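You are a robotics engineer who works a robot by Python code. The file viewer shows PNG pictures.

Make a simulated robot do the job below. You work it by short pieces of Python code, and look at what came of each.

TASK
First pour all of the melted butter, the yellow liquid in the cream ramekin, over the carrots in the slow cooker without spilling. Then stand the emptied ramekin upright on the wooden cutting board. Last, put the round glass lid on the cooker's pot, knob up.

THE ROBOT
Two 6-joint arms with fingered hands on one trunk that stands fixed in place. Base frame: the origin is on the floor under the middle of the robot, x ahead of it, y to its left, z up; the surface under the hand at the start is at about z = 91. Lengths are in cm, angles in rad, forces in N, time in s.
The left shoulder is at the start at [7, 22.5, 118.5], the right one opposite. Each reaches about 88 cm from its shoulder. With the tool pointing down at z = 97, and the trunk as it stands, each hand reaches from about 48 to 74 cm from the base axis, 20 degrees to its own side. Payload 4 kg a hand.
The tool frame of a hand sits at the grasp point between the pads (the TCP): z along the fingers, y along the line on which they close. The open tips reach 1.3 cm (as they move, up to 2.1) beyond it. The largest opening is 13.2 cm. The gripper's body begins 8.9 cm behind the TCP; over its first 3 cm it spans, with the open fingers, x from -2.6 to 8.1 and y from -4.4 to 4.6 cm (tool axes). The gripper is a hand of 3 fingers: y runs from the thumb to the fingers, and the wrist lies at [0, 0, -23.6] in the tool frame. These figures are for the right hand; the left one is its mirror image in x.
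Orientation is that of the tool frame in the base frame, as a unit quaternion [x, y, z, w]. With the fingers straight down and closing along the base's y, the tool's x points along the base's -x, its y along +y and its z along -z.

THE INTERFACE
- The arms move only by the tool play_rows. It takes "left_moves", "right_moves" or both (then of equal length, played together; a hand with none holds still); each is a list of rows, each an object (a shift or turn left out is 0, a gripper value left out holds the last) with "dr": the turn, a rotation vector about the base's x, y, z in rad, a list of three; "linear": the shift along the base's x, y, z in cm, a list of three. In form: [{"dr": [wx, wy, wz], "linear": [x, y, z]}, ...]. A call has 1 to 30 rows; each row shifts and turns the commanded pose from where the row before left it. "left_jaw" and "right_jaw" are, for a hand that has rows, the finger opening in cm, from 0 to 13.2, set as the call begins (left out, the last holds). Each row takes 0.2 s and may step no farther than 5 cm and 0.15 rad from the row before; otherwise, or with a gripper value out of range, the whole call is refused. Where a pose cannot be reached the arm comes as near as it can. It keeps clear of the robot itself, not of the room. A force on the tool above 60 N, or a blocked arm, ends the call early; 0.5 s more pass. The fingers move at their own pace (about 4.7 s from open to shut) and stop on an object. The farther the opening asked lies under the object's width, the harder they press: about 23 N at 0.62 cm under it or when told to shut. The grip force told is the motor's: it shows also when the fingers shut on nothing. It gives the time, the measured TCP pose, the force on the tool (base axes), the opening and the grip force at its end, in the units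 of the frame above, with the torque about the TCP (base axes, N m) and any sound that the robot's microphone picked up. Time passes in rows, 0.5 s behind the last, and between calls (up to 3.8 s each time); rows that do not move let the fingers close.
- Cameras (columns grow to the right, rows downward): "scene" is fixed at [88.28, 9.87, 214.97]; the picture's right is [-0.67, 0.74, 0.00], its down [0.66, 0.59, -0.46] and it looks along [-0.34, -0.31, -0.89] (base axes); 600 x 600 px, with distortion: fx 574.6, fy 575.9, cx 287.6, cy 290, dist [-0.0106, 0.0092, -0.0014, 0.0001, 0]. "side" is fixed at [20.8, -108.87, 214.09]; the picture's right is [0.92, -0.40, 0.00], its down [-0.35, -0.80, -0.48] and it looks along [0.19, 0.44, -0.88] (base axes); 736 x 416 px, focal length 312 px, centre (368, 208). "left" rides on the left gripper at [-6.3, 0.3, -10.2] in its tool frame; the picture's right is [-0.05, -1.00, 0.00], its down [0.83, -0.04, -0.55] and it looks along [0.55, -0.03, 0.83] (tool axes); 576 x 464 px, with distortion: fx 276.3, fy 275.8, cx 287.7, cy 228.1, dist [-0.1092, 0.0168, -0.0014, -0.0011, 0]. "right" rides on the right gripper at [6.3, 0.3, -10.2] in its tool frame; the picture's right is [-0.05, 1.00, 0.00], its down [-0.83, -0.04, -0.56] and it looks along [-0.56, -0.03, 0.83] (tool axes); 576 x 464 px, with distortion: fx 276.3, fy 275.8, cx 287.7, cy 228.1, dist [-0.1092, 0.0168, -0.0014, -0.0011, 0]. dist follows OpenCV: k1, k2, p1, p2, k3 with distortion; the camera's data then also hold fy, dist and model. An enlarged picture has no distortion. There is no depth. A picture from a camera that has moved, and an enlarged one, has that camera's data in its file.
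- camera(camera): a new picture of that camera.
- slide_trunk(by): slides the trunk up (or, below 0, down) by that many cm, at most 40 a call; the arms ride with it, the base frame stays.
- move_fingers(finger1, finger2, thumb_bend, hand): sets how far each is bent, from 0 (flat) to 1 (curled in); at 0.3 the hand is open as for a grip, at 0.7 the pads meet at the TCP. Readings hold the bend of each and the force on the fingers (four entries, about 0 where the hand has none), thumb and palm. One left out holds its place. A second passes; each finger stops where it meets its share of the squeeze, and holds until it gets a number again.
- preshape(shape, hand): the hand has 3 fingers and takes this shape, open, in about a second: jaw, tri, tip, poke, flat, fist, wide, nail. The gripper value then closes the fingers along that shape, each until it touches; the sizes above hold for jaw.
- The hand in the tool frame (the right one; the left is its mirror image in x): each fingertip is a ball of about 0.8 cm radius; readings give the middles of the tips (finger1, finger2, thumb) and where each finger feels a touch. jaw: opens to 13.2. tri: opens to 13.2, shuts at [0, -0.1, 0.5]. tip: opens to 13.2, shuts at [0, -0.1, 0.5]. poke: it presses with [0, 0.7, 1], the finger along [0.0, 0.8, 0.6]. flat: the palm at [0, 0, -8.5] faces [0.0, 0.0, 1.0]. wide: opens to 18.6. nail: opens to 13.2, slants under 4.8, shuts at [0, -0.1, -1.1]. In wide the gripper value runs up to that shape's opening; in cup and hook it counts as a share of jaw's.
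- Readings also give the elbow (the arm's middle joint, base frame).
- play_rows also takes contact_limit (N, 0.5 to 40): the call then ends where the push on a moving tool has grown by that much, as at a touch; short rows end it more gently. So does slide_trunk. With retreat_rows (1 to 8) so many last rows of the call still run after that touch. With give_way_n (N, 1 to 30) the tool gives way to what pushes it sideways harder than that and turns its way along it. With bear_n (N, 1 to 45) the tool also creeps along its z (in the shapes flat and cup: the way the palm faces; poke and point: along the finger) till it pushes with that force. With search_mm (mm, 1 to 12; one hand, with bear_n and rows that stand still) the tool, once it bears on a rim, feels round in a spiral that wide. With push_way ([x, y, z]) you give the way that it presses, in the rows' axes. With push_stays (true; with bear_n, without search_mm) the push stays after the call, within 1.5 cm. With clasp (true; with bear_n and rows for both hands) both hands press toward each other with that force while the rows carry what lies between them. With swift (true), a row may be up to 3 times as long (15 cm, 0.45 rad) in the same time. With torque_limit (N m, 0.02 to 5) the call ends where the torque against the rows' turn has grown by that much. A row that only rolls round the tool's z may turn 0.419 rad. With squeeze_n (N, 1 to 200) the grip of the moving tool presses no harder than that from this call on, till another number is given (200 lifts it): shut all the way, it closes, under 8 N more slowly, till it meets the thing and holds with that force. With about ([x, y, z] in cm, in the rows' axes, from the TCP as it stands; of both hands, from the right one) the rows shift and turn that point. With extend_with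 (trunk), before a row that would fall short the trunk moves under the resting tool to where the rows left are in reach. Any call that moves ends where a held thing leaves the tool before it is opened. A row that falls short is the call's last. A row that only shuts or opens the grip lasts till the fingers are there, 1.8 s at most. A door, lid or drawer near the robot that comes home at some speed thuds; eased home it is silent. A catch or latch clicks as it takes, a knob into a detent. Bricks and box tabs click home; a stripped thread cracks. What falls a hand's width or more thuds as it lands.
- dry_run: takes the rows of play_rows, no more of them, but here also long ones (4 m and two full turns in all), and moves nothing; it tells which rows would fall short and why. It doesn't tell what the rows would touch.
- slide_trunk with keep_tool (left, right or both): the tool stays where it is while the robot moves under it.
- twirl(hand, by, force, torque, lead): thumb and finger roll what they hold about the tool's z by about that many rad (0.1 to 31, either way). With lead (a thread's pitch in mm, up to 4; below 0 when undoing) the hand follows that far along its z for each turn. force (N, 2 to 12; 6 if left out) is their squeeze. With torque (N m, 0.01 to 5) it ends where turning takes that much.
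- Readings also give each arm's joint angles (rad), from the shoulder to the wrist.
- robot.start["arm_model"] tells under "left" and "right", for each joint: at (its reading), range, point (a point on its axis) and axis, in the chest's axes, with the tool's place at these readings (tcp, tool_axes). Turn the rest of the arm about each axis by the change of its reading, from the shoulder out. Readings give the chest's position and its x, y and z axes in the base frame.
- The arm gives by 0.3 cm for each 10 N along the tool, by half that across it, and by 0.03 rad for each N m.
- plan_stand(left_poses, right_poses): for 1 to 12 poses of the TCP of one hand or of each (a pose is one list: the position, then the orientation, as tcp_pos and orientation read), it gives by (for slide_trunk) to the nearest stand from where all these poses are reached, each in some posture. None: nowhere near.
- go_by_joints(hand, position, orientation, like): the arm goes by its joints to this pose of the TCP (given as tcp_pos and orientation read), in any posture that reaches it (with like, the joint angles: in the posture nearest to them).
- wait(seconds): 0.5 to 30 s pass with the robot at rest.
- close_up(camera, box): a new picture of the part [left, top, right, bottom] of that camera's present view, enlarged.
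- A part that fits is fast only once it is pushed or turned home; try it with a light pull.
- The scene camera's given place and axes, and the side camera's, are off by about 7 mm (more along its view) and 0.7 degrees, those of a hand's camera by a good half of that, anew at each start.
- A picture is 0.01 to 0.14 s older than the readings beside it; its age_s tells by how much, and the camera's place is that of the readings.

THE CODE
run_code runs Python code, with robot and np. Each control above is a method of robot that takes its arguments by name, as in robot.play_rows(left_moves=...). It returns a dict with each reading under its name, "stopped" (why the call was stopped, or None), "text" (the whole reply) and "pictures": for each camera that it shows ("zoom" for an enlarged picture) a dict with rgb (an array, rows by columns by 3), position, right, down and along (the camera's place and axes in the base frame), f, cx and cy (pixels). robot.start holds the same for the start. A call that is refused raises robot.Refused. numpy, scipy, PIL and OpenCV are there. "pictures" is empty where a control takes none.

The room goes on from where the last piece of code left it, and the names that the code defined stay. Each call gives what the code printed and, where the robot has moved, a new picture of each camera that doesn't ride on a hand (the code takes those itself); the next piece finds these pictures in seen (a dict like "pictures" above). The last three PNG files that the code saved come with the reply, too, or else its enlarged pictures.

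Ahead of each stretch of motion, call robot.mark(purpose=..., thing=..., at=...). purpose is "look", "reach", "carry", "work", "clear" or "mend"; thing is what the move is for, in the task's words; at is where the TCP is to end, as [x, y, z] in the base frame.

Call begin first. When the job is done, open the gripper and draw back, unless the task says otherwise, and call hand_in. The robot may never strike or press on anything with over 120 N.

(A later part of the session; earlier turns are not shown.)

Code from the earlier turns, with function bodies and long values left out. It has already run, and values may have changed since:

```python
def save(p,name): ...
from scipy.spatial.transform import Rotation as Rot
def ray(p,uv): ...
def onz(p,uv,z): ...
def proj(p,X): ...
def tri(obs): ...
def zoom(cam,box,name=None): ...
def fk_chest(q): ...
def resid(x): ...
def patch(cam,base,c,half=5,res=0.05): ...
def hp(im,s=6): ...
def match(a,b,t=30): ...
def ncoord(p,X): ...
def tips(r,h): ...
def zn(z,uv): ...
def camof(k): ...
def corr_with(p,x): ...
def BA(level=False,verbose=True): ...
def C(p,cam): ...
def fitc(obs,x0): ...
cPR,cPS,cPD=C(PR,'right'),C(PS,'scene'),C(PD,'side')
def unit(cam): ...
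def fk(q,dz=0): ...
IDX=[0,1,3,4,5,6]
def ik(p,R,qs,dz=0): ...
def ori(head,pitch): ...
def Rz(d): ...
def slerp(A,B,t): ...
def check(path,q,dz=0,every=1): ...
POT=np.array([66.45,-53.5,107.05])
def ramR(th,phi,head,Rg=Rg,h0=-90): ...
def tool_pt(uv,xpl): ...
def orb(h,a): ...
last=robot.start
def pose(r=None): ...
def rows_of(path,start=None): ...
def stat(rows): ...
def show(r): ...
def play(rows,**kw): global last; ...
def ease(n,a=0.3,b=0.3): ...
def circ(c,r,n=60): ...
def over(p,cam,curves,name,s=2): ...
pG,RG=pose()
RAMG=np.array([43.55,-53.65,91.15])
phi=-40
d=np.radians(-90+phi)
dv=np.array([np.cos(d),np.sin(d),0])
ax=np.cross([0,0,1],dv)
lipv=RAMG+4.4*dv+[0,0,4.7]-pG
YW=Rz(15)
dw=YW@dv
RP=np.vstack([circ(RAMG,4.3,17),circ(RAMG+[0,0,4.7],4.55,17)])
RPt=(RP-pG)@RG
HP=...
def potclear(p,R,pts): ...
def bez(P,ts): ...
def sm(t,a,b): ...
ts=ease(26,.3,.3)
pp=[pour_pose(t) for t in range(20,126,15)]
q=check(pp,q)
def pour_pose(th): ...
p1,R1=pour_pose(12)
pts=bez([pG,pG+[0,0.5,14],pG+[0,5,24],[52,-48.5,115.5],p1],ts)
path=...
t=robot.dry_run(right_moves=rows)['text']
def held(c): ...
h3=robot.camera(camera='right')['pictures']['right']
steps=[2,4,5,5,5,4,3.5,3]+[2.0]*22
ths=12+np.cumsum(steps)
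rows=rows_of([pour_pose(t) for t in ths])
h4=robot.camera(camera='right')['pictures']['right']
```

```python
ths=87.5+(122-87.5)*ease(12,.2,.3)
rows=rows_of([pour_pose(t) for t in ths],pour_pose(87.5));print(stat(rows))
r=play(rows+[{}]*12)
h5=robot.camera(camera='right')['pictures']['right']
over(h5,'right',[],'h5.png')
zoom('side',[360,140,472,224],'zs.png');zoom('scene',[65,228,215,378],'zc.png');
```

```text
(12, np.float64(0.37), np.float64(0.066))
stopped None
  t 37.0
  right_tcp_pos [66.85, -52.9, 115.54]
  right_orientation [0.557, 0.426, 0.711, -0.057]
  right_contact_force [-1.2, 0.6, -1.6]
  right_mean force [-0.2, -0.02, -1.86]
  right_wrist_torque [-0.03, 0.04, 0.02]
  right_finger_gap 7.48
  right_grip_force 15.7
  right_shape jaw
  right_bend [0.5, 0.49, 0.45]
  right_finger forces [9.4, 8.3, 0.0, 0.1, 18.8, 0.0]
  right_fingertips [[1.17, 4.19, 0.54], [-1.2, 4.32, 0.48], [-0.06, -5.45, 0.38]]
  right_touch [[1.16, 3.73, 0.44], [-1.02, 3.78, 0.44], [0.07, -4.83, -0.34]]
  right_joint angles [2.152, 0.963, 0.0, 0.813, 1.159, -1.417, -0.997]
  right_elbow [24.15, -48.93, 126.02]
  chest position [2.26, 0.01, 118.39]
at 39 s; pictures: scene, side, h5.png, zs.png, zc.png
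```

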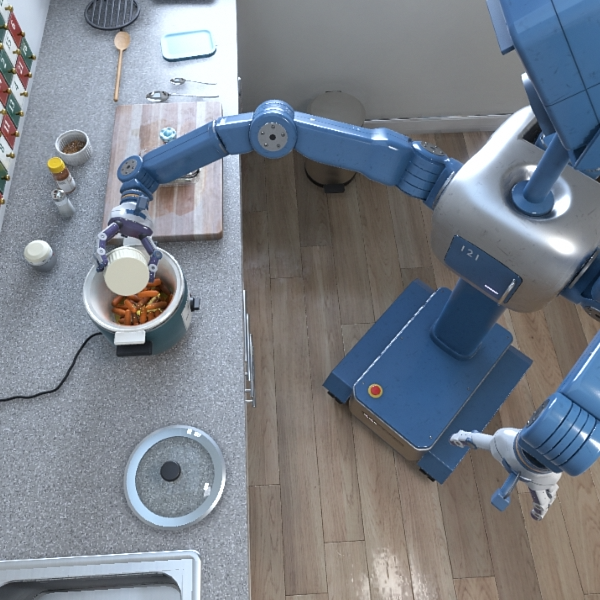

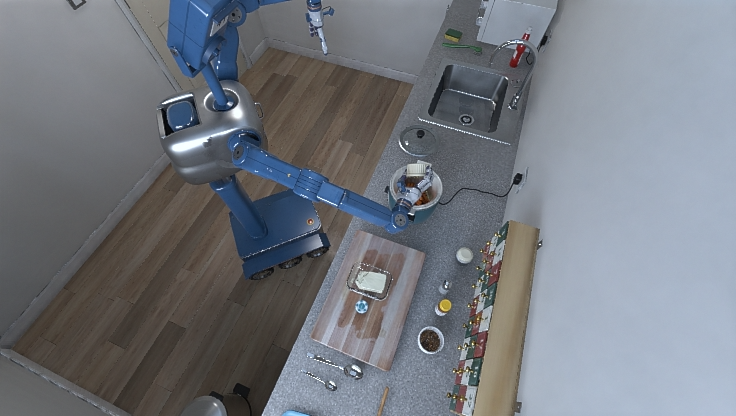

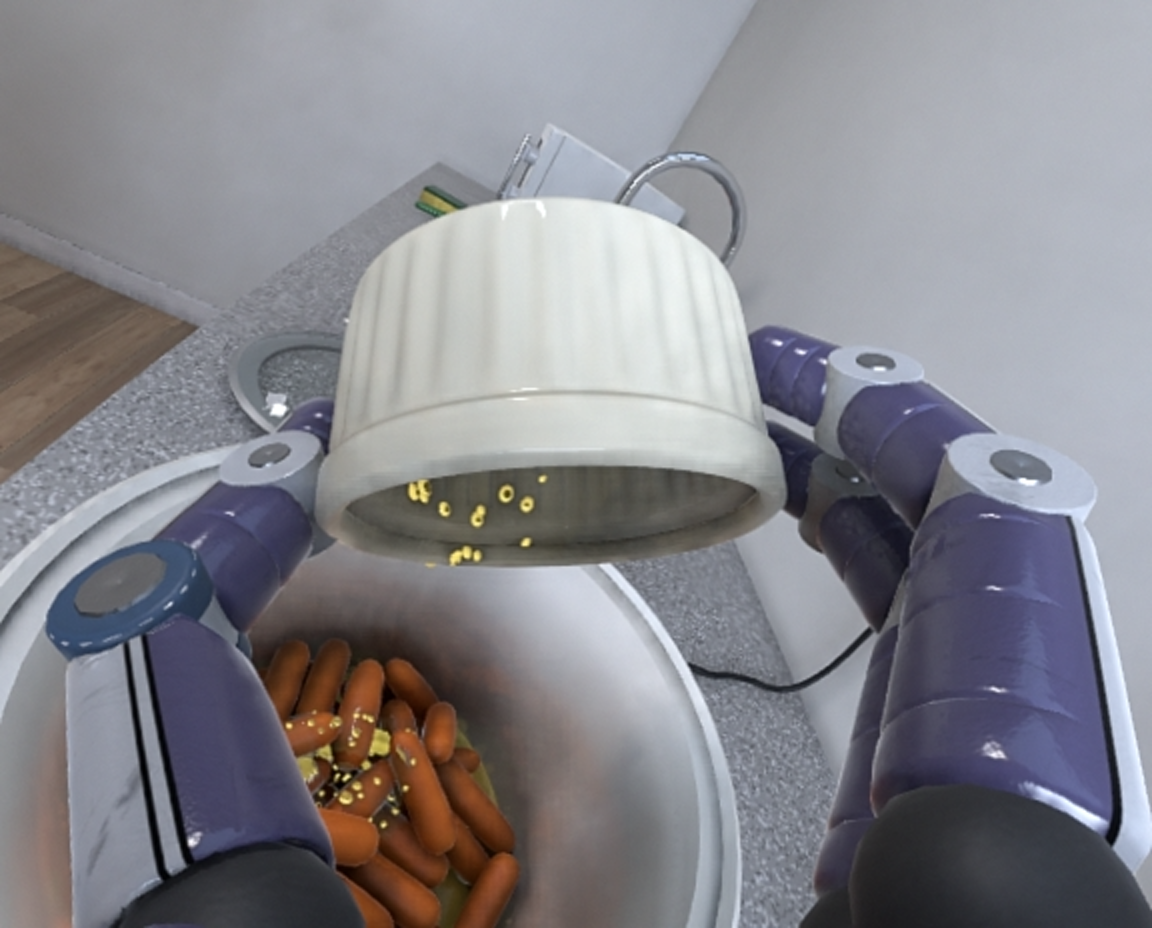

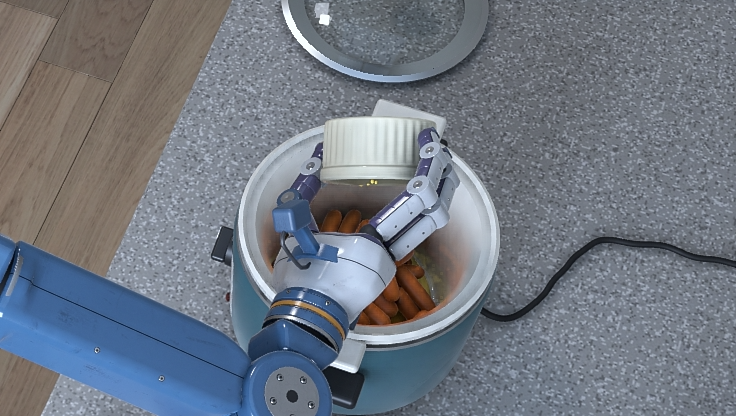

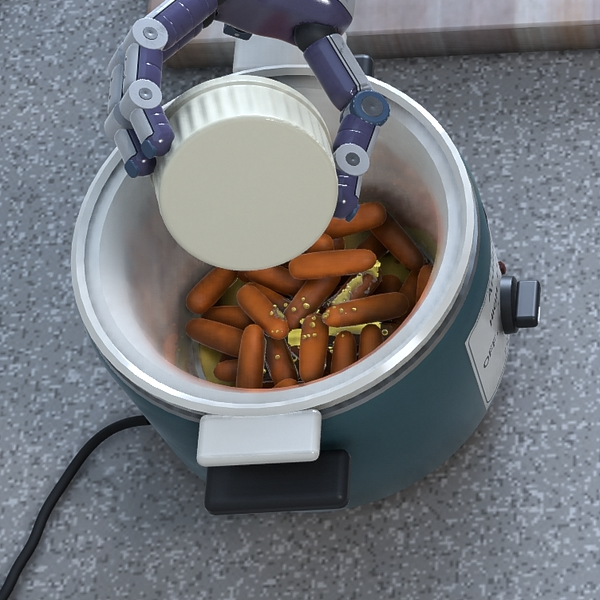

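```python
zoom('right',[140,200,400,400],'h6.png')
RAMB=np.array([40.9,-67.7,94.3]);YB=Rz(-2)
pB=RAMB+YB@(pG-RAMG);RB=YB@RG
# right it over the pot, then swing out and down to the board
ths=122-(122-40)*ease(12,.25,0)
pathA=[(pour_pose(t)[0]+np.array([-2.0,-0.5,1.0])*sm(t,90,20)*1.25,pour_pose(t)[1]) for t in ths]
pa=pathA[-1][0];print([p.round(1) for p,_ in pathA[-3:]])
n=18;t_=(np.arange(n)+.5)/n;v=np.minimum(1,np.minimum(.3+t_/.3,(1-t_)/.35));tb=np.cumsum(v)/v.sum()
pts=bez([pa,pa+[-14,-2,2],[43,-57,118],pB+[0.5,2,14],pB+[0,0,1.2]],tb)
thb=40*(1-np.minimum(1,(np.arange(n)+1)/10))**2
pathB=[(p,slerp(YW,YB,sm(t,0,.7))@Rot.from_rotvec(ax*np.radians(th)).as_matrix()@RG) for p,t,th in zip(pts,tb,thb)]
path=pathA+pathB
print([float(round(potclear(p,R,np.vstack([HP,RPt])),1)) for p,R in path])
q=check(path,np.array(last['right_joint angles']),every=2)
rows=rows_of(path);print(stat(rows))
print(robot.dry_run(right_moves=rows)['text'])
```

```text
[array([ 68.1, -48.4, 114.3]), array([ 67.8, -48.2, 114.3]), array([ 67.6, -48.1, 114.4])]
[2.8, 2.8, 2.7, 2.6, 2.5, 2.2, 2.2, 2.0, 1.8, 2.0, 2.1, 2.4, 2.9, 3.5, 4.2, 4.9, 5.6, 6.1, 6.3, 6.1, 6.7, 7.6, 7.9, 7.7, 8.2, 8.7, 9.0, 9.2, 9.3, 9.3]
0 [ 67.1 -52.8 115.3] [ 2.14  0.95  0.8   1.16 -1.41 -0.99] err 0.00 marg 0.59 dq 0.02
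2 [ 67.5 -51.9 115.2] [ 2.27  0.95  0.86  0.92 -1.29 -0.97] err 0.00 marg 0.70 dq 0.15
4 [ 68.2 -50.6 114.8] [ 2.41  0.9   0.94  0.6  -1.12 -0.9 ] err 0.00 marg 0.56 dq 0.15
6 [ 68.5 -49.5 114.4] [ 2.5   0.82  1.    0.3  -1.   -0.77] err 0.00 marg 0.47 dq 0.15
8 [ 68.3 -48.7 114.2] [ 2.55  0.71  1.07  0.01 -0.94 -0.61] err 0.00 marg 0.42 dq 0.14
10 [ 67.8 -48.2 114.3] [ 2.57  0.6   1.12 -0.25 -0.93 -0.44] err 0.00 marg 0.39 dq 0.13
12 [ 66.3 -48.3 114.6] [ 2.6   0.5   1.19 -0.52 -0.95 -0.28] err 0.00 marg 0.37 dq 0.15
14 [ 62.  -49.2 115.2] [ 2.7   0.47  1.37 -0.81 -1.   -0.09] err 0.00 marg 0.26 dq 0.15
16 [ 56.  -51.3 115.7] [ 2.83  0.52  1.57 -1.08 -1.12  0.1 ] err 0.00 marg 0.14 dq 0.13
18 [ 50.3 -54.5 115.5] [ 2.94  0.64  1.71 -1.31 -1.28  0.24] err 0.00 marg 0.03 dq 0.11
20 [ 45.7 -58.7 113.6] [ 3.04  0.87  1.78 -1.55 -1.47  0.3 ] err 0.00 marg -0.07 dq 0.13
22 [ 43.  -62.9 109.5] [ 3.18  1.23  1.81 -1.88 -1.69  0.25] err 0.00 marg -0.22 dq 0.20
23 [ 42.2 -64.6 106.8] [ 3.37  1.57  1.81 -2.19 -1.91  0.1 ] err 0.13 marg -0.40 dq 0.34
24 [ 41.9 -65.9 104.2] [ 3.29  1.57  1.77 -2.2  -1.85  0.12] err 0.76 marg -0.33 dq 0.08
25 [ 41.7 -66.6 102. ] [ 3.23  1.57  1.75 -2.21 -1.8   0.13] err 1.08 marg -0.26 dq 0.07
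26 [ 41.5 -67.1 100.2] [ 3.18  1.57  1.73 -2.22 -1.75  0.15] err 1.22 marg -0.21 dq 0.05
27 [ 41.5 -67.4  99. ] [ 3.14  1.57  1.73 -2.22 -1.72  0.17] err 1.26 marg -0.17 dq 0.04
28 [ 41.5 -67.5  98.2] [ 3.12  1.57  1.72 -2.22 -1.7   0.18] err 1.27 marg -0.15 dq 0.02
29 [ 41.4 -67.6  97.9] [ 3.11  1.57  1.72 -2.22 -1.69  0.18] err 1.27 marg -0.14 dq 0.01
(30, np.float64(3.28), np.float64(0.136))
right hand would fall short: row 23 (row 23: joint 1 at its end (1 is at the shoulder); short by 3.5 cm and 0.0 rad; the last pose is in reach with the trunk moved by 5.0 cm; with extend_with the robot looks for a place from which the rows are in reach)
right fingertips at the last pose, as now bent (base frame): [[45.8, -67.1, 96.7], [45.8, -69.0, 98.1], [36.1, -67.6, 97.4]]
at 40 s; pictures: scene, side, h6.png
```

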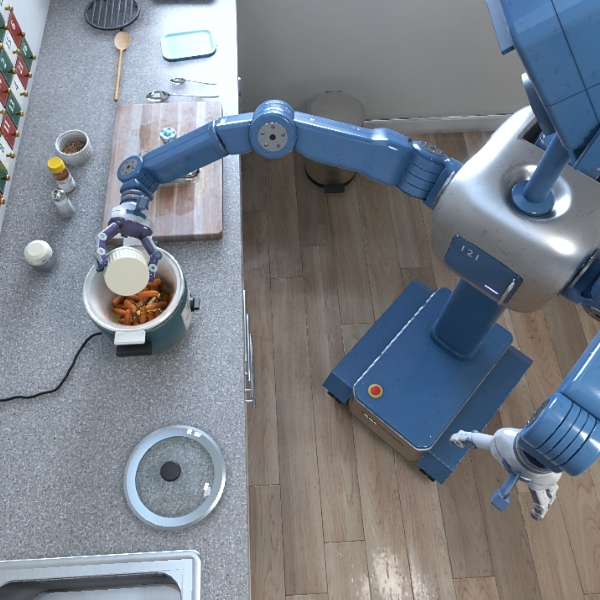

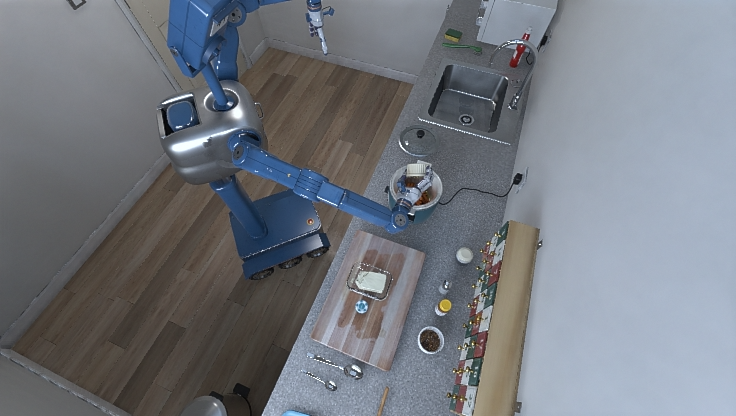

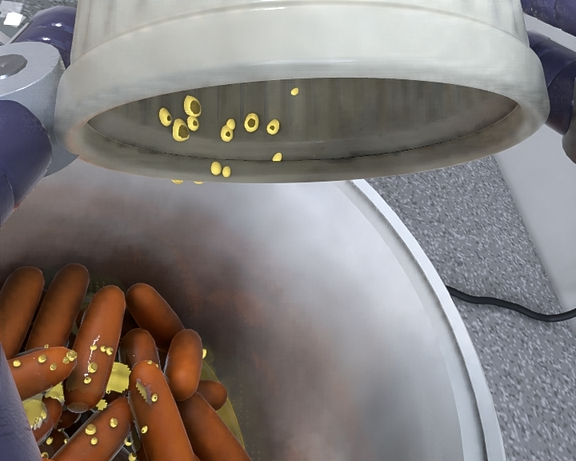

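```python
for v in (74,77,80,83):
    for yw in (-2,-12,-22,-30):
        c=np.array([(-19+v)*.7071,(-19-v)*.7071,94.3]);Y=Rz(yw);p=c+Y@(pG-RAMG);R=Y@RG;out=[]
        for h in (0,8):
            q,e=ik(p+[0,0,h],R,np.array([2.6,.9,0,1.8,-1.8,-1.3,.8]));out.append((q[IDX].round(2).tolist(),round(float(e),2)))
        print(v,yw,c[:2].round(1),out,'pot %.1f'%potclear(p,R,HP))
```

```text
74 -2 [ 38.9 -65.8] [([3.06, 1.57, 1.79, -2.22, -1.74, 0.27], 2.39), ([3.31, 1.57, 1.78, -2.2, -1.92, 0.11], 2.26)] pot 10.3
74 -12 [ 38.9 -65.8] [([3.07, 1.57, 1.77, -2.19, -1.78, 0.39], 0.81), ([3.31, 1.57, 1.76, -2.19, -1.96, 0.24], 0.67)] pot 9.5
74 -22 [ 38.9 -65.8] [([2.84, 1.29, 1.7, -1.9, -1.58, 0.62], 0.0), ([3.04, 1.27, 1.69, -1.86, -1.74, 0.5], 0.0)] pot 7.8
74 -30 [ 38.9 -65.8] [([2.69, 1.14, 1.61, -1.7, -1.49, 0.73], 0.0), ([2.89, 1.12, 1.6, -1.68, -1.66, 0.61], 0.0)] pot 6.5
77 -2 [ 41.  -67.9] [([3.07, 1.57, 1.71, -2.23, -1.66, 0.2], 1.15), ([3.31, 1.57, 1.71, -2.21, -1.83, 0.05], 1.0)] pot 9.3
77 -12 [ 41.  -67.9] [([2.88, 1.35, 1.67, -2.0, -1.52, 0.44], 0.0), ([3.07, 1.32, 1.67, -1.95, -1.67, 0.31], 0.0)] pot 7.8
77 -22 [ 41.  -67.9] [([2.67, 1.12, 1.56, -1.73, -1.4, 0.59], 0.0), ([2.86, 1.11, 1.55, -1.71, -1.56, 0.47], 0.0)] pot 6.0
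77 -30 [ 41.  -67.9] [([2.55, 1.02, 1.46, -1.57, -1.37, 0.65], 0.0), ([2.74, 1.01, 1.45, -1.56, -1.53, 0.54], 0.0)] pot 4.9
80 -2 [ 43.1 -70. ] [([2.94, 1.43, 1.63, -2.1, -1.46, 0.22], 0.0), ([3.13, 1.38, 1.63, -2.04, -1.59, 0.1], 0.0)] pot 7.7
80 -12 [ 43.1 -70. ] [([2.68, 1.15, 1.53, -1.81, -1.3, 0.43], 0.0), ([2.87, 1.13, 1.52, -1.77, -1.46, 0.3], 0.0)] pot 6.1
80 -22 [ 43.1 -70. ] [([2.52, 1.01, 1.41, -1.59, -1.27, 0.52], 0.0), ([2.71, 1.0, 1.4, -1.58, -1.43, 0.4], 0.0)] pot 4.6
80 -30 [ 43.1 -70. ] [([2.42, 0.93, 1.29, -1.43, -1.28, 0.55], 0.0), ([2.6, 0.92, 1.28, -1.45, -1.44, 0.45], 0.0)] pot 3.5
83 -2 [ 45.3 -72.1] [([2.68, 1.18, 1.49, -1.86, -1.2, 0.25], 0.0), ([2.88, 1.16, 1.48, -1.82, -1.35, 0.12], 0.0)] pot 6.6
83 -12 [ 45.3 -72.1] [([2.52, 1.03, 1.37, -1.65, -1.17, 0.36], 0.0), ([2.71, 1.02, 1.36, -1.63, -1.32, 0.24], 0.0)] pot 4.8
83 -22 [ 45.3 -72.1] [([2.38, 0.92, 1.23, -1.44, -1.19, 0.41], 0.0), ([2.56, 0.91, 1.22, -1.45, -1.34, 0.31], 0.0)] pot 3.5
83 -30 [ 45.3 -72.1] [([2.27, 0.86, 1.1, -1.29, -1.23, 0.43], 0.0), ([2.44, 0.85, 1.09, -1.32, -1.38, 0.34], 0.0)] pot 2.5
at 40 s; pictures: none, as the robot has not moved
```

```python
RAMB=np.array([41.2,-68.3,94.3]);YB=Rz(-20)
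pB=RAMB+YB@(pG-RAMG);RB=YB@RG
pts=bez([pa,pa+[-14,-1,1],[44,-55,116],pB+[0.5,2,12],pB+[0,0,1.2]],tb)
pathB=[(p,slerp(YW,YB,sm(t,0,.8))@Rot.from_rotvec(ax*np.radians(th)).as_matrix()@RG) for p,t,th in zip(pts,tb,thb)]
path=pathA+pathB
print([float(round(potclear(p,R,np.vstack([HP,RPt])),1)) for p,R in path])
q=check(path,np.array(last['right_joint angles']),every=2)
rows=rows_of(path);print(stat(rows))
print(robot.dry_run(right_moves=rows)['text'])
print('handles',onz(cPS,[(226,39),(352,34),(182,538),(322,531)],106.5).round(1))
hd=onz(cPS,[(226,39),(352,34),(290,36)],106.5)
print([float(np.linalg.norm((np.vstack([HP,RPt])@R.T+p)[:,None]-np.vstack([hd,hd-[0,0,4]]),axis=2).min().round(1)) for p,R in path])
```

```text
[2.8, 2.8, 2.7, 2.6, 2.5, 2.2, 2.2, 2.0, 1.8, 2.0, 2.1, 2.4, 2.8, 3.3, 3.8, 4.3, 4.7, 5.0, 5.0, 4.6, 5.4, 6.3, 6.6, 6.6, 6.5, 6.5, 6.7, 6.8, 6.7, 6.6]
0 [ 67.1 -52.8 115.3] [ 2.14  0.95  0.8   1.16 -1.41 -0.99] err 0.00 marg 0.59 dq 0.02
2 [ 67.5 -51.9 115.2] [ 2.27  0.95  0.86  0.92 -1.29 -0.97] err 0.00 marg 0.70 dq 0.15
4 [ 68.2 -50.6 114.8] [ 2.41  0.9   0.94  0.6  -1.12 -0.9 ] err 0.00 marg 0.56 dq 0.15
6 [ 68.5 -49.5 114.4] [ 2.5   0.82  1.    0.3  -1.   -0.77] err 0.00 marg 0.47 dq 0.15
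8 [ 68.3 -48.7 114.2] [ 2.55  0.71  1.07  0.01 -0.94 -0.61] err 0.00 marg 0.42 dq 0.14
10 [ 67.8 -48.2 114.3] [ 2.57  0.6   1.12 -0.25 -0.93 -0.44] err 0.00 marg 0.39 dq 0.13
12 [ 66.3 -48.2 114.5] [ 2.6   0.5   1.2  -0.52 -0.95 -0.28] err 0.00 marg 0.37 dq 0.15
14 [ 62.1 -48.8 114.8] [ 2.7   0.46  1.38 -0.82 -0.99 -0.06] err 0.00 marg 0.27 dq 0.15
16 [ 56.1 -50.6 114.9] [ 2.8   0.49  1.57 -1.06 -1.12  0.18] err 0.00 marg 0.17 dq 0.11
18 [ 50.6 -53.7 114.2] [ 2.85  0.58  1.66 -1.23 -1.29  0.35] err 0.00 marg 0.12 dq 0.09
20 [ 46.3 -58.  112.1] [ 2.87  0.74  1.67 -1.39 -1.45  0.47] err 0.00 marg 0.10 dq 0.09
22 [ 43.6 -62.5 108.5] [ 2.87  0.93  1.64 -1.55 -1.53  0.51] err 0.00 marg 0.10 dq 0.09
24 [ 42.3 -66.1 103.8] [ 2.84  1.08  1.61 -1.69 -1.53  0.51] err 0.00 marg 0.13 dq 0.07
26 [ 41.9 -67.8 100.2] [ 2.78  1.14  1.58 -1.76 -1.47  0.52] err 0.00 marg 0.19 dq 0.03
28 [ 41.8 -68.3  98.2] [ 2.73  1.15  1.57 -1.77 -1.43  0.54] err 0.00 marg 0.24 dq 0.02
29 [ 41.8 -68.3  97.9] [ 2.72  1.15  1.57 -1.77 -1.42  0.54] err 0.00 marg 0.25 dq 0.01
(30, np.float64(3.21), np.float64(0.136))
every row is in reach
right fingertips at the last pose, as now bent (base frame): [[46.0, -69.2, 96.7], [45.4, -71.0, 98.1], [36.7, -66.7, 97.4]]
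handles [[ 59.4 -65.2 106.5]
 [ 55.1 -60.8 106.5]
 [ 77.9 -46.5 106.5]
 [ 73.5 -42.1 106.5]]
[4.0, 4.8, 6.2, 7.8, 9.4, 10.6, 11.9, 12.9, 13.4, 14.0, 14.0, 13.9, 13.0, 12.1, 11.1, 9.4, 8.2, 7.3, 6.8, 6.4, 5.4, 5.3, 5.2, 4.9, 5.6, 6.1, 6.1, 5.6, 5.5, 5.4]
at 40 s; pictures: scene, side
```

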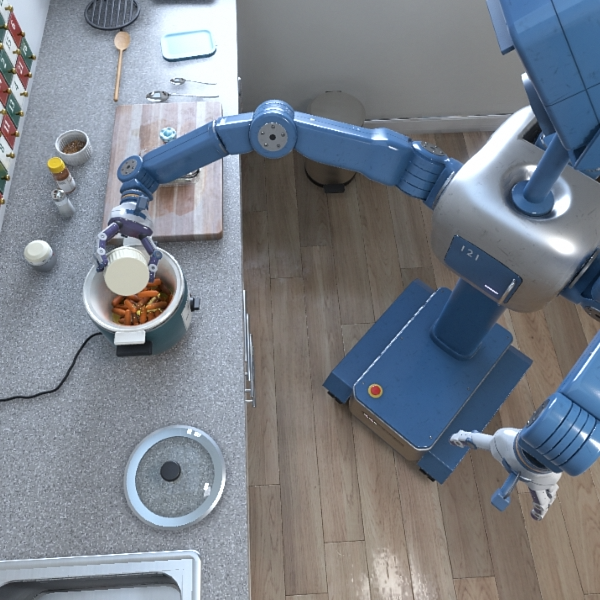

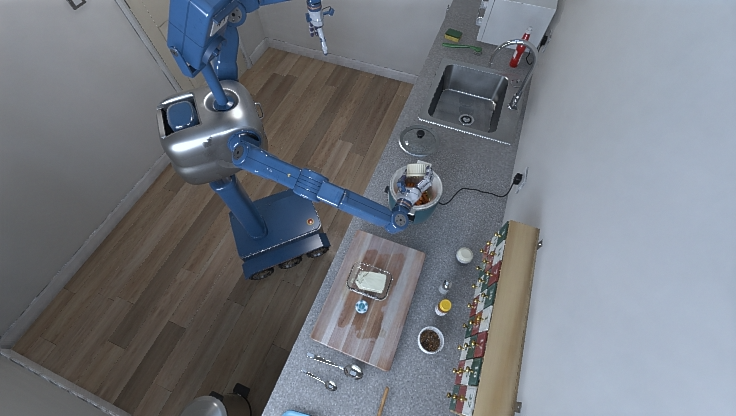

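```python
last=robot.wait(seconds=1.5)
zoom('right',[140,200,400,400],'h6.png');
```

```text
at 41 s; pictures: scene, side, h6.png
```

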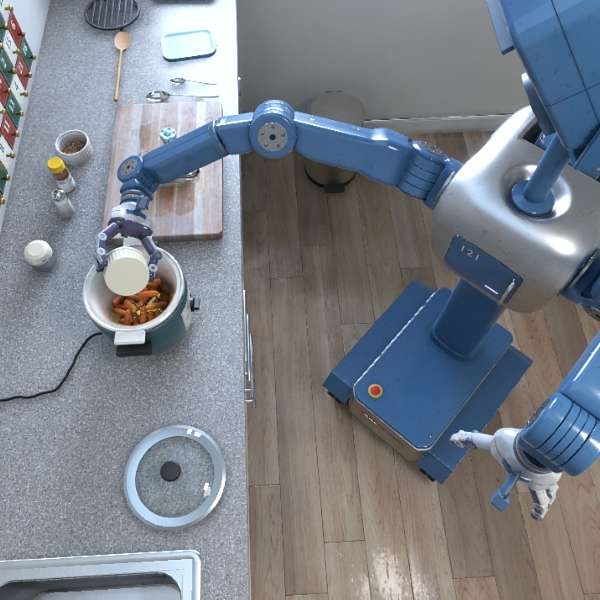

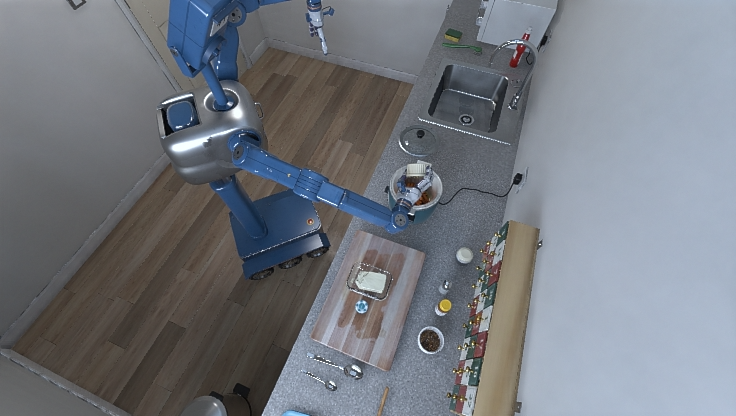

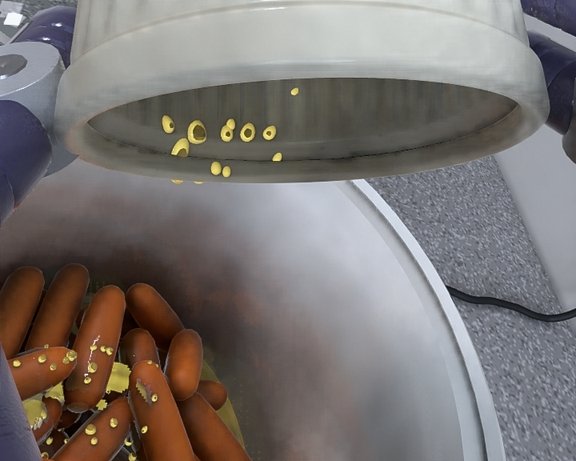

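```python
rows=rows_of(path);print(stat(rows))
robot.mark(purpose='carry',thing='cream ramekin',at=pB.round(1).tolist())
r=play(rows)
print(pB,Rot.from_matrix(RB).as_quat())
h7=robot.camera(camera='right')['pictures']['right']
over(h7,'right',[held(circ([43.55,-53.65,95.55],4.54)),held(circ([43.55,-53.65,91.3],4.2)),circ(RAMB,4.2)],'h7.png')
zoom('side',[310,210,440,300],'zs.png');zoom('scene',[120,150,240,270],'zc.png');
```

```text
(30, np.float64(3.21), np.float64(0.136))
stopped None
  t 47.6
  right_tcp_pos [41.86, -68.32, 97.84]
  right_orientation [0.777, 0.539, -0.267, 0.186]
  right_contact_force [1.1, 0.1, -0.9]
  right_wrist_torque [0.02, 0.01, -0.01]
  right_finger_gap 7.49
  right_grip_force 16.3
  right_shape jaw
  right_bend [0.5, 0.49, 0.45]
  right_finger forces [10.0, 8.6, 0.0, 0.0, 18.2, 0.1]
  right_fingertips [[1.17, 4.19, 0.54], [-1.2, 4.32, 0.48], [-0.06, -5.45, 0.38]]
  right_touch [[1.18, 3.77, 0.53], [-1.0, 3.87, 0.42], [0.05, -4.9, -0.33]]
  right_joint angles [2.723, 1.15, 0.0, 1.571, -1.773, -1.428, 0.543]
  right_elbow [15.29, -52.15, 129.21]
  chest position [2.27, 0.01, 118.39]
[ 41.76215724 -68.33434006  96.74      ] [ 0.77644651  0.54022164 -0.26620853  0.18553821]
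at 48 s; pictures: scene, side, h7.png, zs.png, zc.png
```

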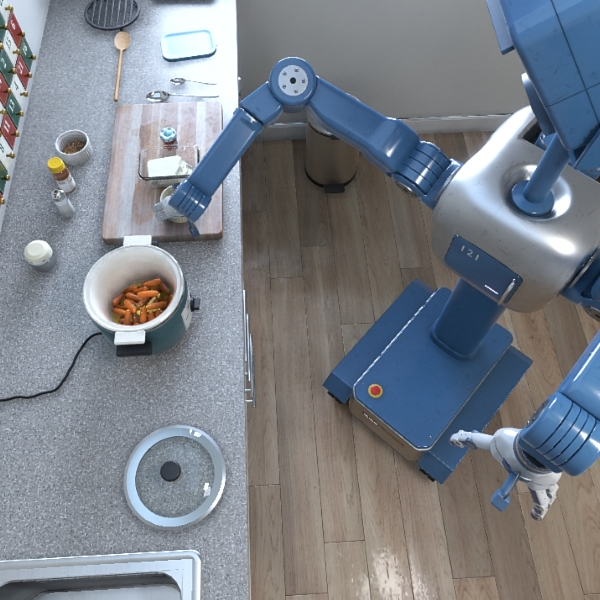

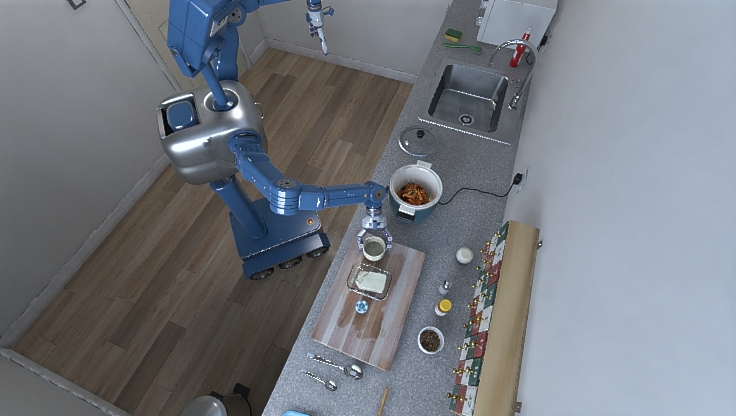

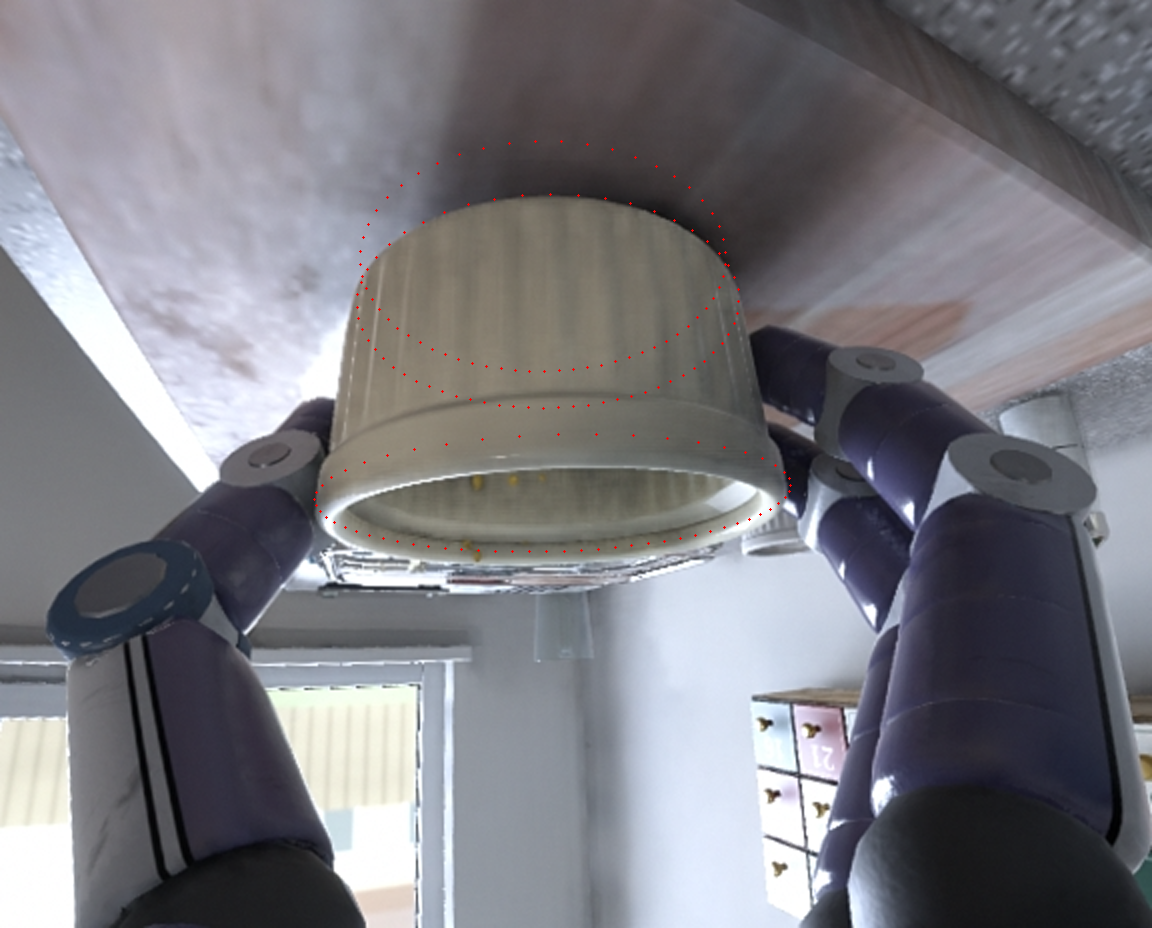

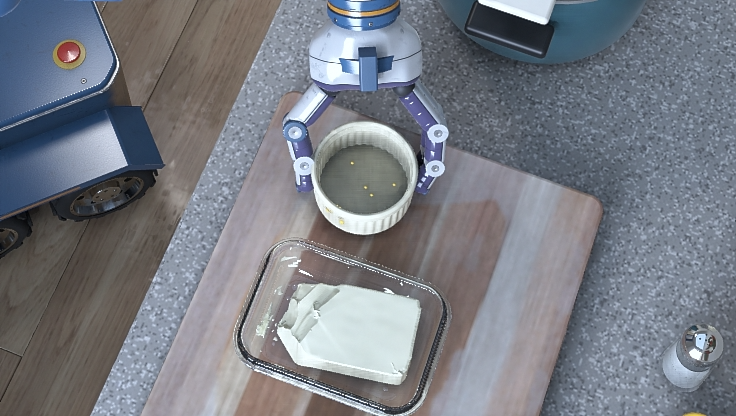

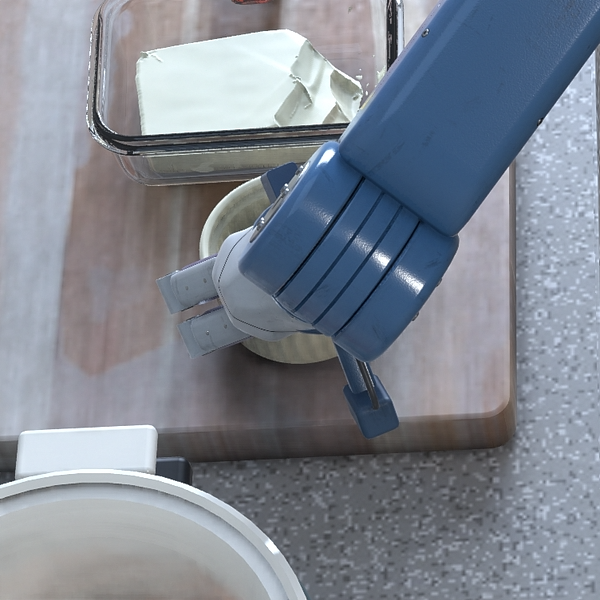

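```python
r=play([{'linear':[0,0,-0.25]}]*3+[{'linear':[0,0,-0.15]}]*7,contact_limit=3.5)
print(r['text'].split('\n')[0], pose()[0])
if r['stopped'] and pose()[0][2]<97.05:
    robot.mark(purpose='clear',thing='cream ramekin',at=pose()[0].round(1).tolist())
    r=play([{}],right_jaw=11.5)
zoom('side',[310,210,440,300],'zs.png');
```

```text
stopped stopped in row 9 (right hand): the force on the tool changed by as much as was asked; the commanded pose now lies on the row's line, as far along as the tool got
  t 49.9
  right_tcp_pos [41.8, -68.36, 96.74]
  right_orientation [0.777, 0.539, -0.265, 0.188]
  right_contact_force [-0.5, -0.2, 0.1]
  right_wrist_torque [-0.02, -0.1, -0.04]
  right_finger_gap 7.48
  right_grip_force 16.1
  right_shape jaw
  right_bend [0.5, 0.49, 0.45]
  right_finger forces [9.9, 8.6, 0.0, 0.0, 18.4, 0.0]
  right_fingertips [[1.17, 4.19, 0.54], [-1.2, 4.32, 0.48], [-0.06, -5.45, 0.38]]
  right_touch [[1.07, 3.72, 0.5], [-1.02, 3.84, 0.35], [0.11, -4.92, -0.24]]
  right_joint angles [2.686, 1.148, 0.0, 1.569, -1.775, -1.398, 0.564]
  right_elbow [15.43, -52.03, 129.29]
  chest position [2.23, -0.02, 118.32]
t: 49.9 [ 41.8  -68.36  96.74]
stopped None
  t 51.2
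  right_tcp_pos [41.78, -68.49, 96.64]
  right_orientation [0.777, 0.539, -0.267, 0.186]
  right_contact_force [0.3, -0.1, -0.1]
  right_mean force [0.08, 0.18, 0.09]
  right_wrist_torque [0.03, 0.0, 0.0]
  right_finger_gap 11.55
  right_grip_force 0.0
  right_shape jaw
  right_bend [0.35, 0.35, 0.35]
  right_finger forces [0.0, 0.0, 0.0, 0.0, 0.1, 0.0]
  right_fingertips [[1.23, 6.54, 0.55], [-1.22, 6.49, 0.56], [0.01, -6.7, 0.45]]
  right_joint angles [2.681, 1.145, 0.0, 1.566, -1.772, -1.395, 0.56]
  right_elbow [15.43, -52.02, 128.89]
  chest position [2.25, -0.03, 118.32]
at 51 s; pictures: scene, side, zs.png
```

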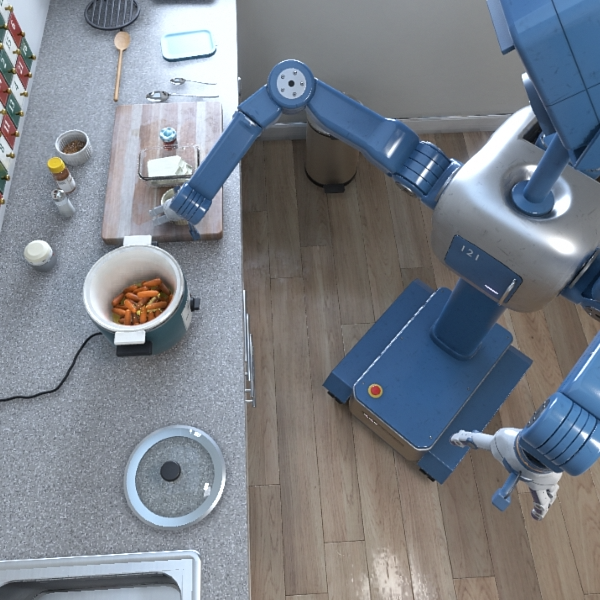

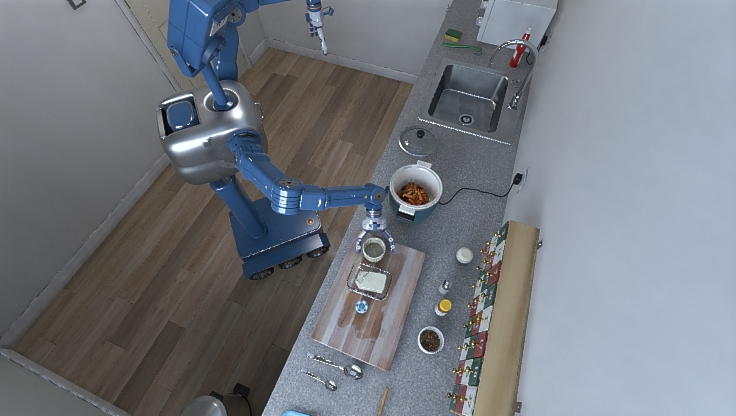

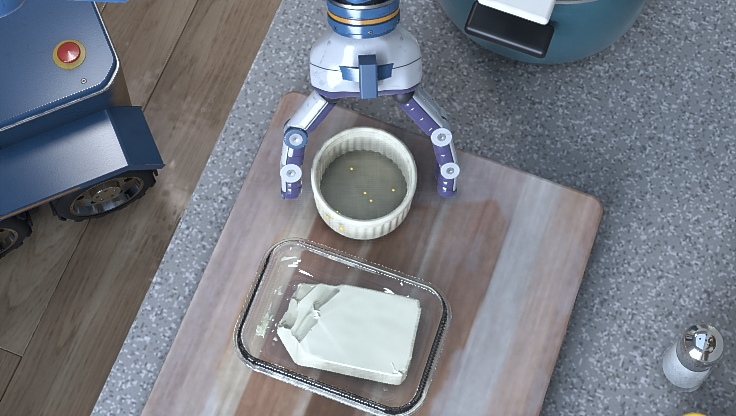

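```python
p,R=pose();qn=np.array(last['right_joint angles'])
pr1=p+np.array([1.0,5.0,7.5])
pathR=[(p+(pr1-p)*t,R) for t in ease(6,.4,.3)]
Rk=orb(0,50);tipk=np.array([87.13,-22.32,96.45]);pk=tipk-0.5*Rk[:,2];prek=pk+np.array([-4.5,0,6.0])
ts2=ease(26,.25,.3)
pts=bez([pr1,pr1+[2,10,8],[52,-34,113],prek+[-9,-2,7],prek],ts2)
pathK=[(a,orb(-110+110*sm(t,0.05,1)**1.0,52-2*t)) for a,t in zip(pts,ts2)]
HPo=np.vstack([HP,[[x,y,z] for x in(-2.2,2.2) for y in(-7.6,7.6) for z in(1.3,-3)]])
print([float(round(potclear(a,B,HPo),1)) for a,B in pathR+pathK])
q=check(pathR+pathK+[(pk,Rk)],qn,every=2)
print(stat(rows_of(pathR)),stat(rows_of(pathK,pathR[-1])))
print(robot.dry_run(right_moves=rows_of(pathR[2::3]+pathK+[(pk,Rk)]))['text'])
for hd_ in (0,-25,-45):
    Y=Rz(hd_);pp_=POT+[0,0,5]+Y@(pk-tipk);print(hd_,ik(pp_+[0,0,4],Y@Rk,np.array([2.6,.5,0,1.4,-.5,-.6,-1.5])))
```

```text
[6.2, 6.4, 6.2, 6.1, 6.2, 6.4, 6.3, 5.9, 5.4, 4.7, 3.7, 3.1, 1.6, 0.8, 1.4, 2.9, 4.5, 6.0, 7.5, 6.2, 5.4, 5.5, 6.5, 8.5, 10.3, 11.5, 12.7, 13.8, 14.6, 15.2, 15.6, 15.7]
0 [ 41.8 -68.2  97. ] [ 2.69  1.14  1.57 -1.76 -1.4   0.56] err 0.00 marg 0.28 dq 0.01
2 [ 42.2 -66.2 100.1] [ 2.76  1.1   1.62 -1.72 -1.46  0.57] err 0.00 marg 0.21 dq 0.04
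4 [ 42.7 -63.8 103.6] [ 2.81  1.02  1.66 -1.64 -1.51  0.58] err 0.00 marg 0.16 dq 0.04
6 [ 42.8 -63.3 104.3] [ 2.82  1.01  1.67 -1.63 -1.51  0.58] err 0.00 marg 0.14 dq 0.01
8 [ 43.2 -61.6 105.5] [ 2.82  0.95  1.69 -1.57 -1.51  0.6 ] err 0.00 marg 0.14 dq 0.04
10 [ 44.2 -58.2 107.3] [ 2.81  0.81  1.73 -1.45 -1.47  0.63] err 0.00 marg 0.15 dq 0.08
12 [ 46.3 -52.7 109.2] [ 2.81  0.61  1.8  -1.31 -1.36  0.62] err 0.00 marg 0.16 dq 0.11
14 [ 49.4 -47.  110.4] [ 2.81  0.39  1.87 -1.19 -1.18  0.52] err 0.00 marg 0.16 dq 0.11
16 [ 53.3 -41.6 110.9] [ 2.81  0.2   1.91 -1.1  -0.95  0.35] err 0.00 marg 0.15 dq 0.12
18 [ 57.7 -36.7 110.7] [ 2.8   0.08  1.92 -1.05 -0.71  0.15] err 0.00 marg 0.16 dq 0.12
20 [ 62.7 -32.3 110.1] [ 2.75  0.02  1.87 -1.   -0.5  -0.11] err 0.00 marg 0.21 dq 0.13
22 [ 68.  -28.6 109. ] [ 2.65  0.02  1.75 -0.83 -0.33 -0.49] err 0.00 marg 0.32 dq 0.22
24 [ 73.5 -25.5 107.3] [ 2.5   0.02  1.55 -0.4  -0.27 -1.08] err 0.00 marg 0.42 dq 0.31
26 [ 77.9 -23.6 105.5] [ 2.36  0.01  1.34 -0.1  -0.3  -1.46] err 0.00 marg 0.41 dq 0.14
28 [ 80.8 -22.7 103.9] [ 2.24  0.    1.18 -0.01 -0.34 -1.56] err 0.00 marg 0.40 dq 0.07
30 [ 82.1 -22.4 103. ] [ 2.18 -0.    1.09  0.   -0.37 -1.57] err 0.00 marg 0.40 dq 0.03
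32 [ 86.8 -22.3  96.8] [ 1.86 -0.    0.66 -0.   -0.49 -1.57] err 0.00 marg 0.40 dq 0.42
(6, np.float64(2.3), np.float64(0.0)) (26, np.float64(3.32), np.float64(0.16))
right hand would fall short: row 29 (row 29: the arm is stretched; short by 0.5 cm and 0.0 rad; the last pose is in reach with the trunk moved by -5.0 cm; with extend_with the robot looks for a place from which the rows are in reach)
right fingertips at the last pose, as now bent (base frame): [[86.2, -15.6, 95.6], [88.0, -15.7, 97.2], [87.1, -28.9, 96.4]]
0 (array([ 2.7855087 ,  0.79571114,  0.        ,  1.30636219, -0.55140278,
       -0.70452742, -1.86373248]), np.float64(4.557881112201607e-06))
-25 (array([ 2.77968341,  0.66618838,  0.        ,  1.43212989, -1.00014748,
       -0.66288528, -1.00919164]), np.float64(1.4547326401385786e-05))
-45 (array([ 2.68571041,  0.5130418 ,  0.        ,  1.39096625, -1.09804849,
       -0.78189038, -0.5343134 ]), np.float64(1.7954512980496387e-05))
at 51 s; pictures: scene, side
```

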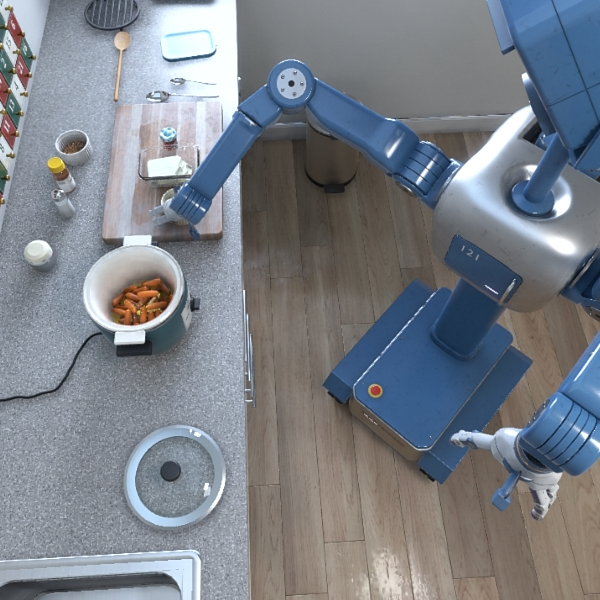

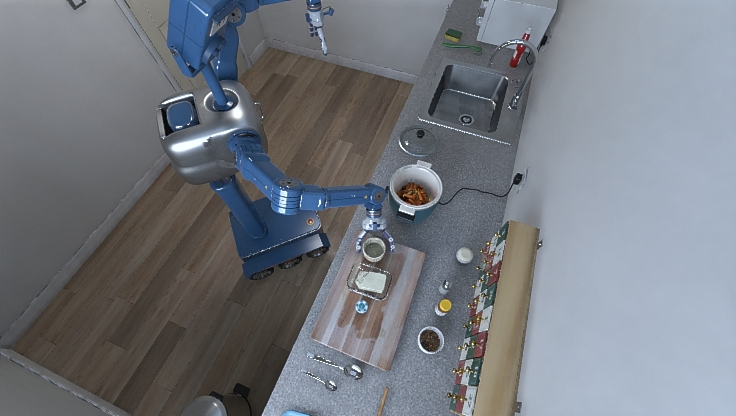

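```python
ts2=ease(26,.2,.3)
for al in (50,48,46,44):
    Rk=orb(0,al);pk=tipk-0.5*Rk[:,2];prek=pk+np.array([-4.5,0,5.5])
    pts=bez([pr1,pr1+[0,12,11],[47,-31,117],prek+[-10,-1,8],prek],ts2)
    pathK=[(a,orb(-110+110*(0.5*sm(t,0,1)+0.5*t**1.3),52+(al-52)*t)) for a,t in zip(pts,ts2)]
    fin=[(prek+(pk-prek)*t,Rk) for t in ease(8)]
    print(al,min(potclear(a,B,HPo) for a,B in pathK),stat(rows_of(pathK,pathR[-1])),robot.dry_run(right_moves=rows_of(pathR[2::3]+pathK[1::2]+fin))['text'])
q=check(pathR+pathK+[(pk,Rk)],qn,every=2)
```

```text
50 3.9672436196828653 (26, np.float64(3.43), np.float64(0.126)) right hand would fall short: row 23 (row 23: the arm is stretched; short by 0.4 cm and 0.0 rad; no clear posture reaches the last pose from here; it does with the tool turned by [0.0, -0.524, 0.0] rad about the base axes; with extend_with the robot looks for a place from which the rows are in reach)
right fingertips at the last pose, as now bent (base frame): [[86.2, -15.6, 95.6], [88.0, -15.7, 97.2], [87.1, -28.9, 96.4]]
48 3.9615907958438275 (26, np.float64(3.43), np.float64(0.127)) every row is in reach
right fingertips at the last pose, as now bent (base frame): [[86.2, -15.6, 95.6], [88.0, -15.7, 97.2], [87.1, -28.9, 96.4]]
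46 3.956021638152302 (26, np.float64(3.43), np.float64(0.127)) every row is in reach
right fingertips at the last pose, as now bent (base frame): [[86.2, -15.6, 95.6], [87.9, -15.7, 97.2], [87.1, -28.9, 96.4]]
44 3.9505356983520237 (26, np.float64(3.43), np.float64(0.127)) every row is in reach
right fingertips at the last pose, as now bent (base frame): [[86.2, -15.6, 95.5], [87.9, -15.7, 97.3], [87.1, -28.9, 96.4]]
0 [ 41.8 -68.2  97. ] [ 2.69  1.14  1.57 -1.76 -1.4   0.56] err 0.00 marg 0.28 dq 0.01
2 [ 42.2 -66.2 100.1] [ 2.76  1.1   1.62 -1.72 -1.46  0.57] err 0.00 marg 0.21 dq 0.04
4 [ 42.7 -63.8 103.6] [ 2.81  1.02  1.66 -1.64 -1.51  0.58] err 0.00 marg 0.16 dq 0.04
6 [ 42.8 -63.2 104.4] [ 2.83  1.01  1.67 -1.63 -1.52  0.58] err 0.00 marg 0.14 dq 0.01
8 [ 42.8 -61.2 106. ] [ 2.86  0.96  1.73 -1.6  -1.53  0.59] err 0.00 marg 0.10 dq 0.04
10 [ 43.3 -56.8 108.8] [ 2.91  0.84  1.84 -1.51 -1.51  0.61] err 0.00 marg 0.05 dq 0.08
12 [ 44.8 -50.6 111.4] [ 2.94  0.6   1.96 -1.36 -1.36  0.59] err 0.00 marg 0.03 dq 0.13
14 [ 47.5 -44.5 112.9] [ 2.94  0.32  2.02 -1.2  -1.13  0.48] err 0.00 marg 0.02 dq 0.14
16 [ 51.3 -38.8 113.3] [ 2.93  0.08  2.03 -1.05 -0.89  0.32] err 0.00 marg 0.04 dq 0.12
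18 [ 56.1 -33.9 112.9] [ 2.89 -0.07  1.99 -0.96 -0.67  0.15] err 0.00 marg 0.08 dq 0.11
20 [ 61.5 -29.9 111.7] [ 2.8  -0.13  1.92 -0.95 -0.48  0.  ] err 0.00 marg 0.16 dq 0.09
22 [ 67.3 -26.7 109.9] [ 2.68 -0.12  1.8  -1.   -0.33 -0.13] err 0.00 marg 0.28 dq 0.07
24 [ 73.1 -24.4 107.5] [ 2.52 -0.07  1.63 -0.94 -0.21 -0.38] err 0.00 marg 0.33 dq 0.15
26 [ 77.7 -23.1 105.3] [ 2.38 -0.04  1.45 -0.59 -0.15 -0.86] err 0.00 marg 0.37 dq 0.27
28 [ 80.7 -22.5 103.5] [ 2.27 -0.01  1.3  -0.2  -0.15 -1.33] err 0.00 marg 0.39 dq 0.21
30 [ 82.1 -22.3 102.4] [ 2.21 -0.    1.22 -0.02 -0.16 -1.54] err 0.00 marg 0.40 dq 0.07
32 [ 86.8 -22.3  96.8] [ 1.93 -0.    0.85 -0.   -0.26 -1.57] err 0.00 marg 0.40 dq 0.36
at 51 s; pictures: scene, side
```

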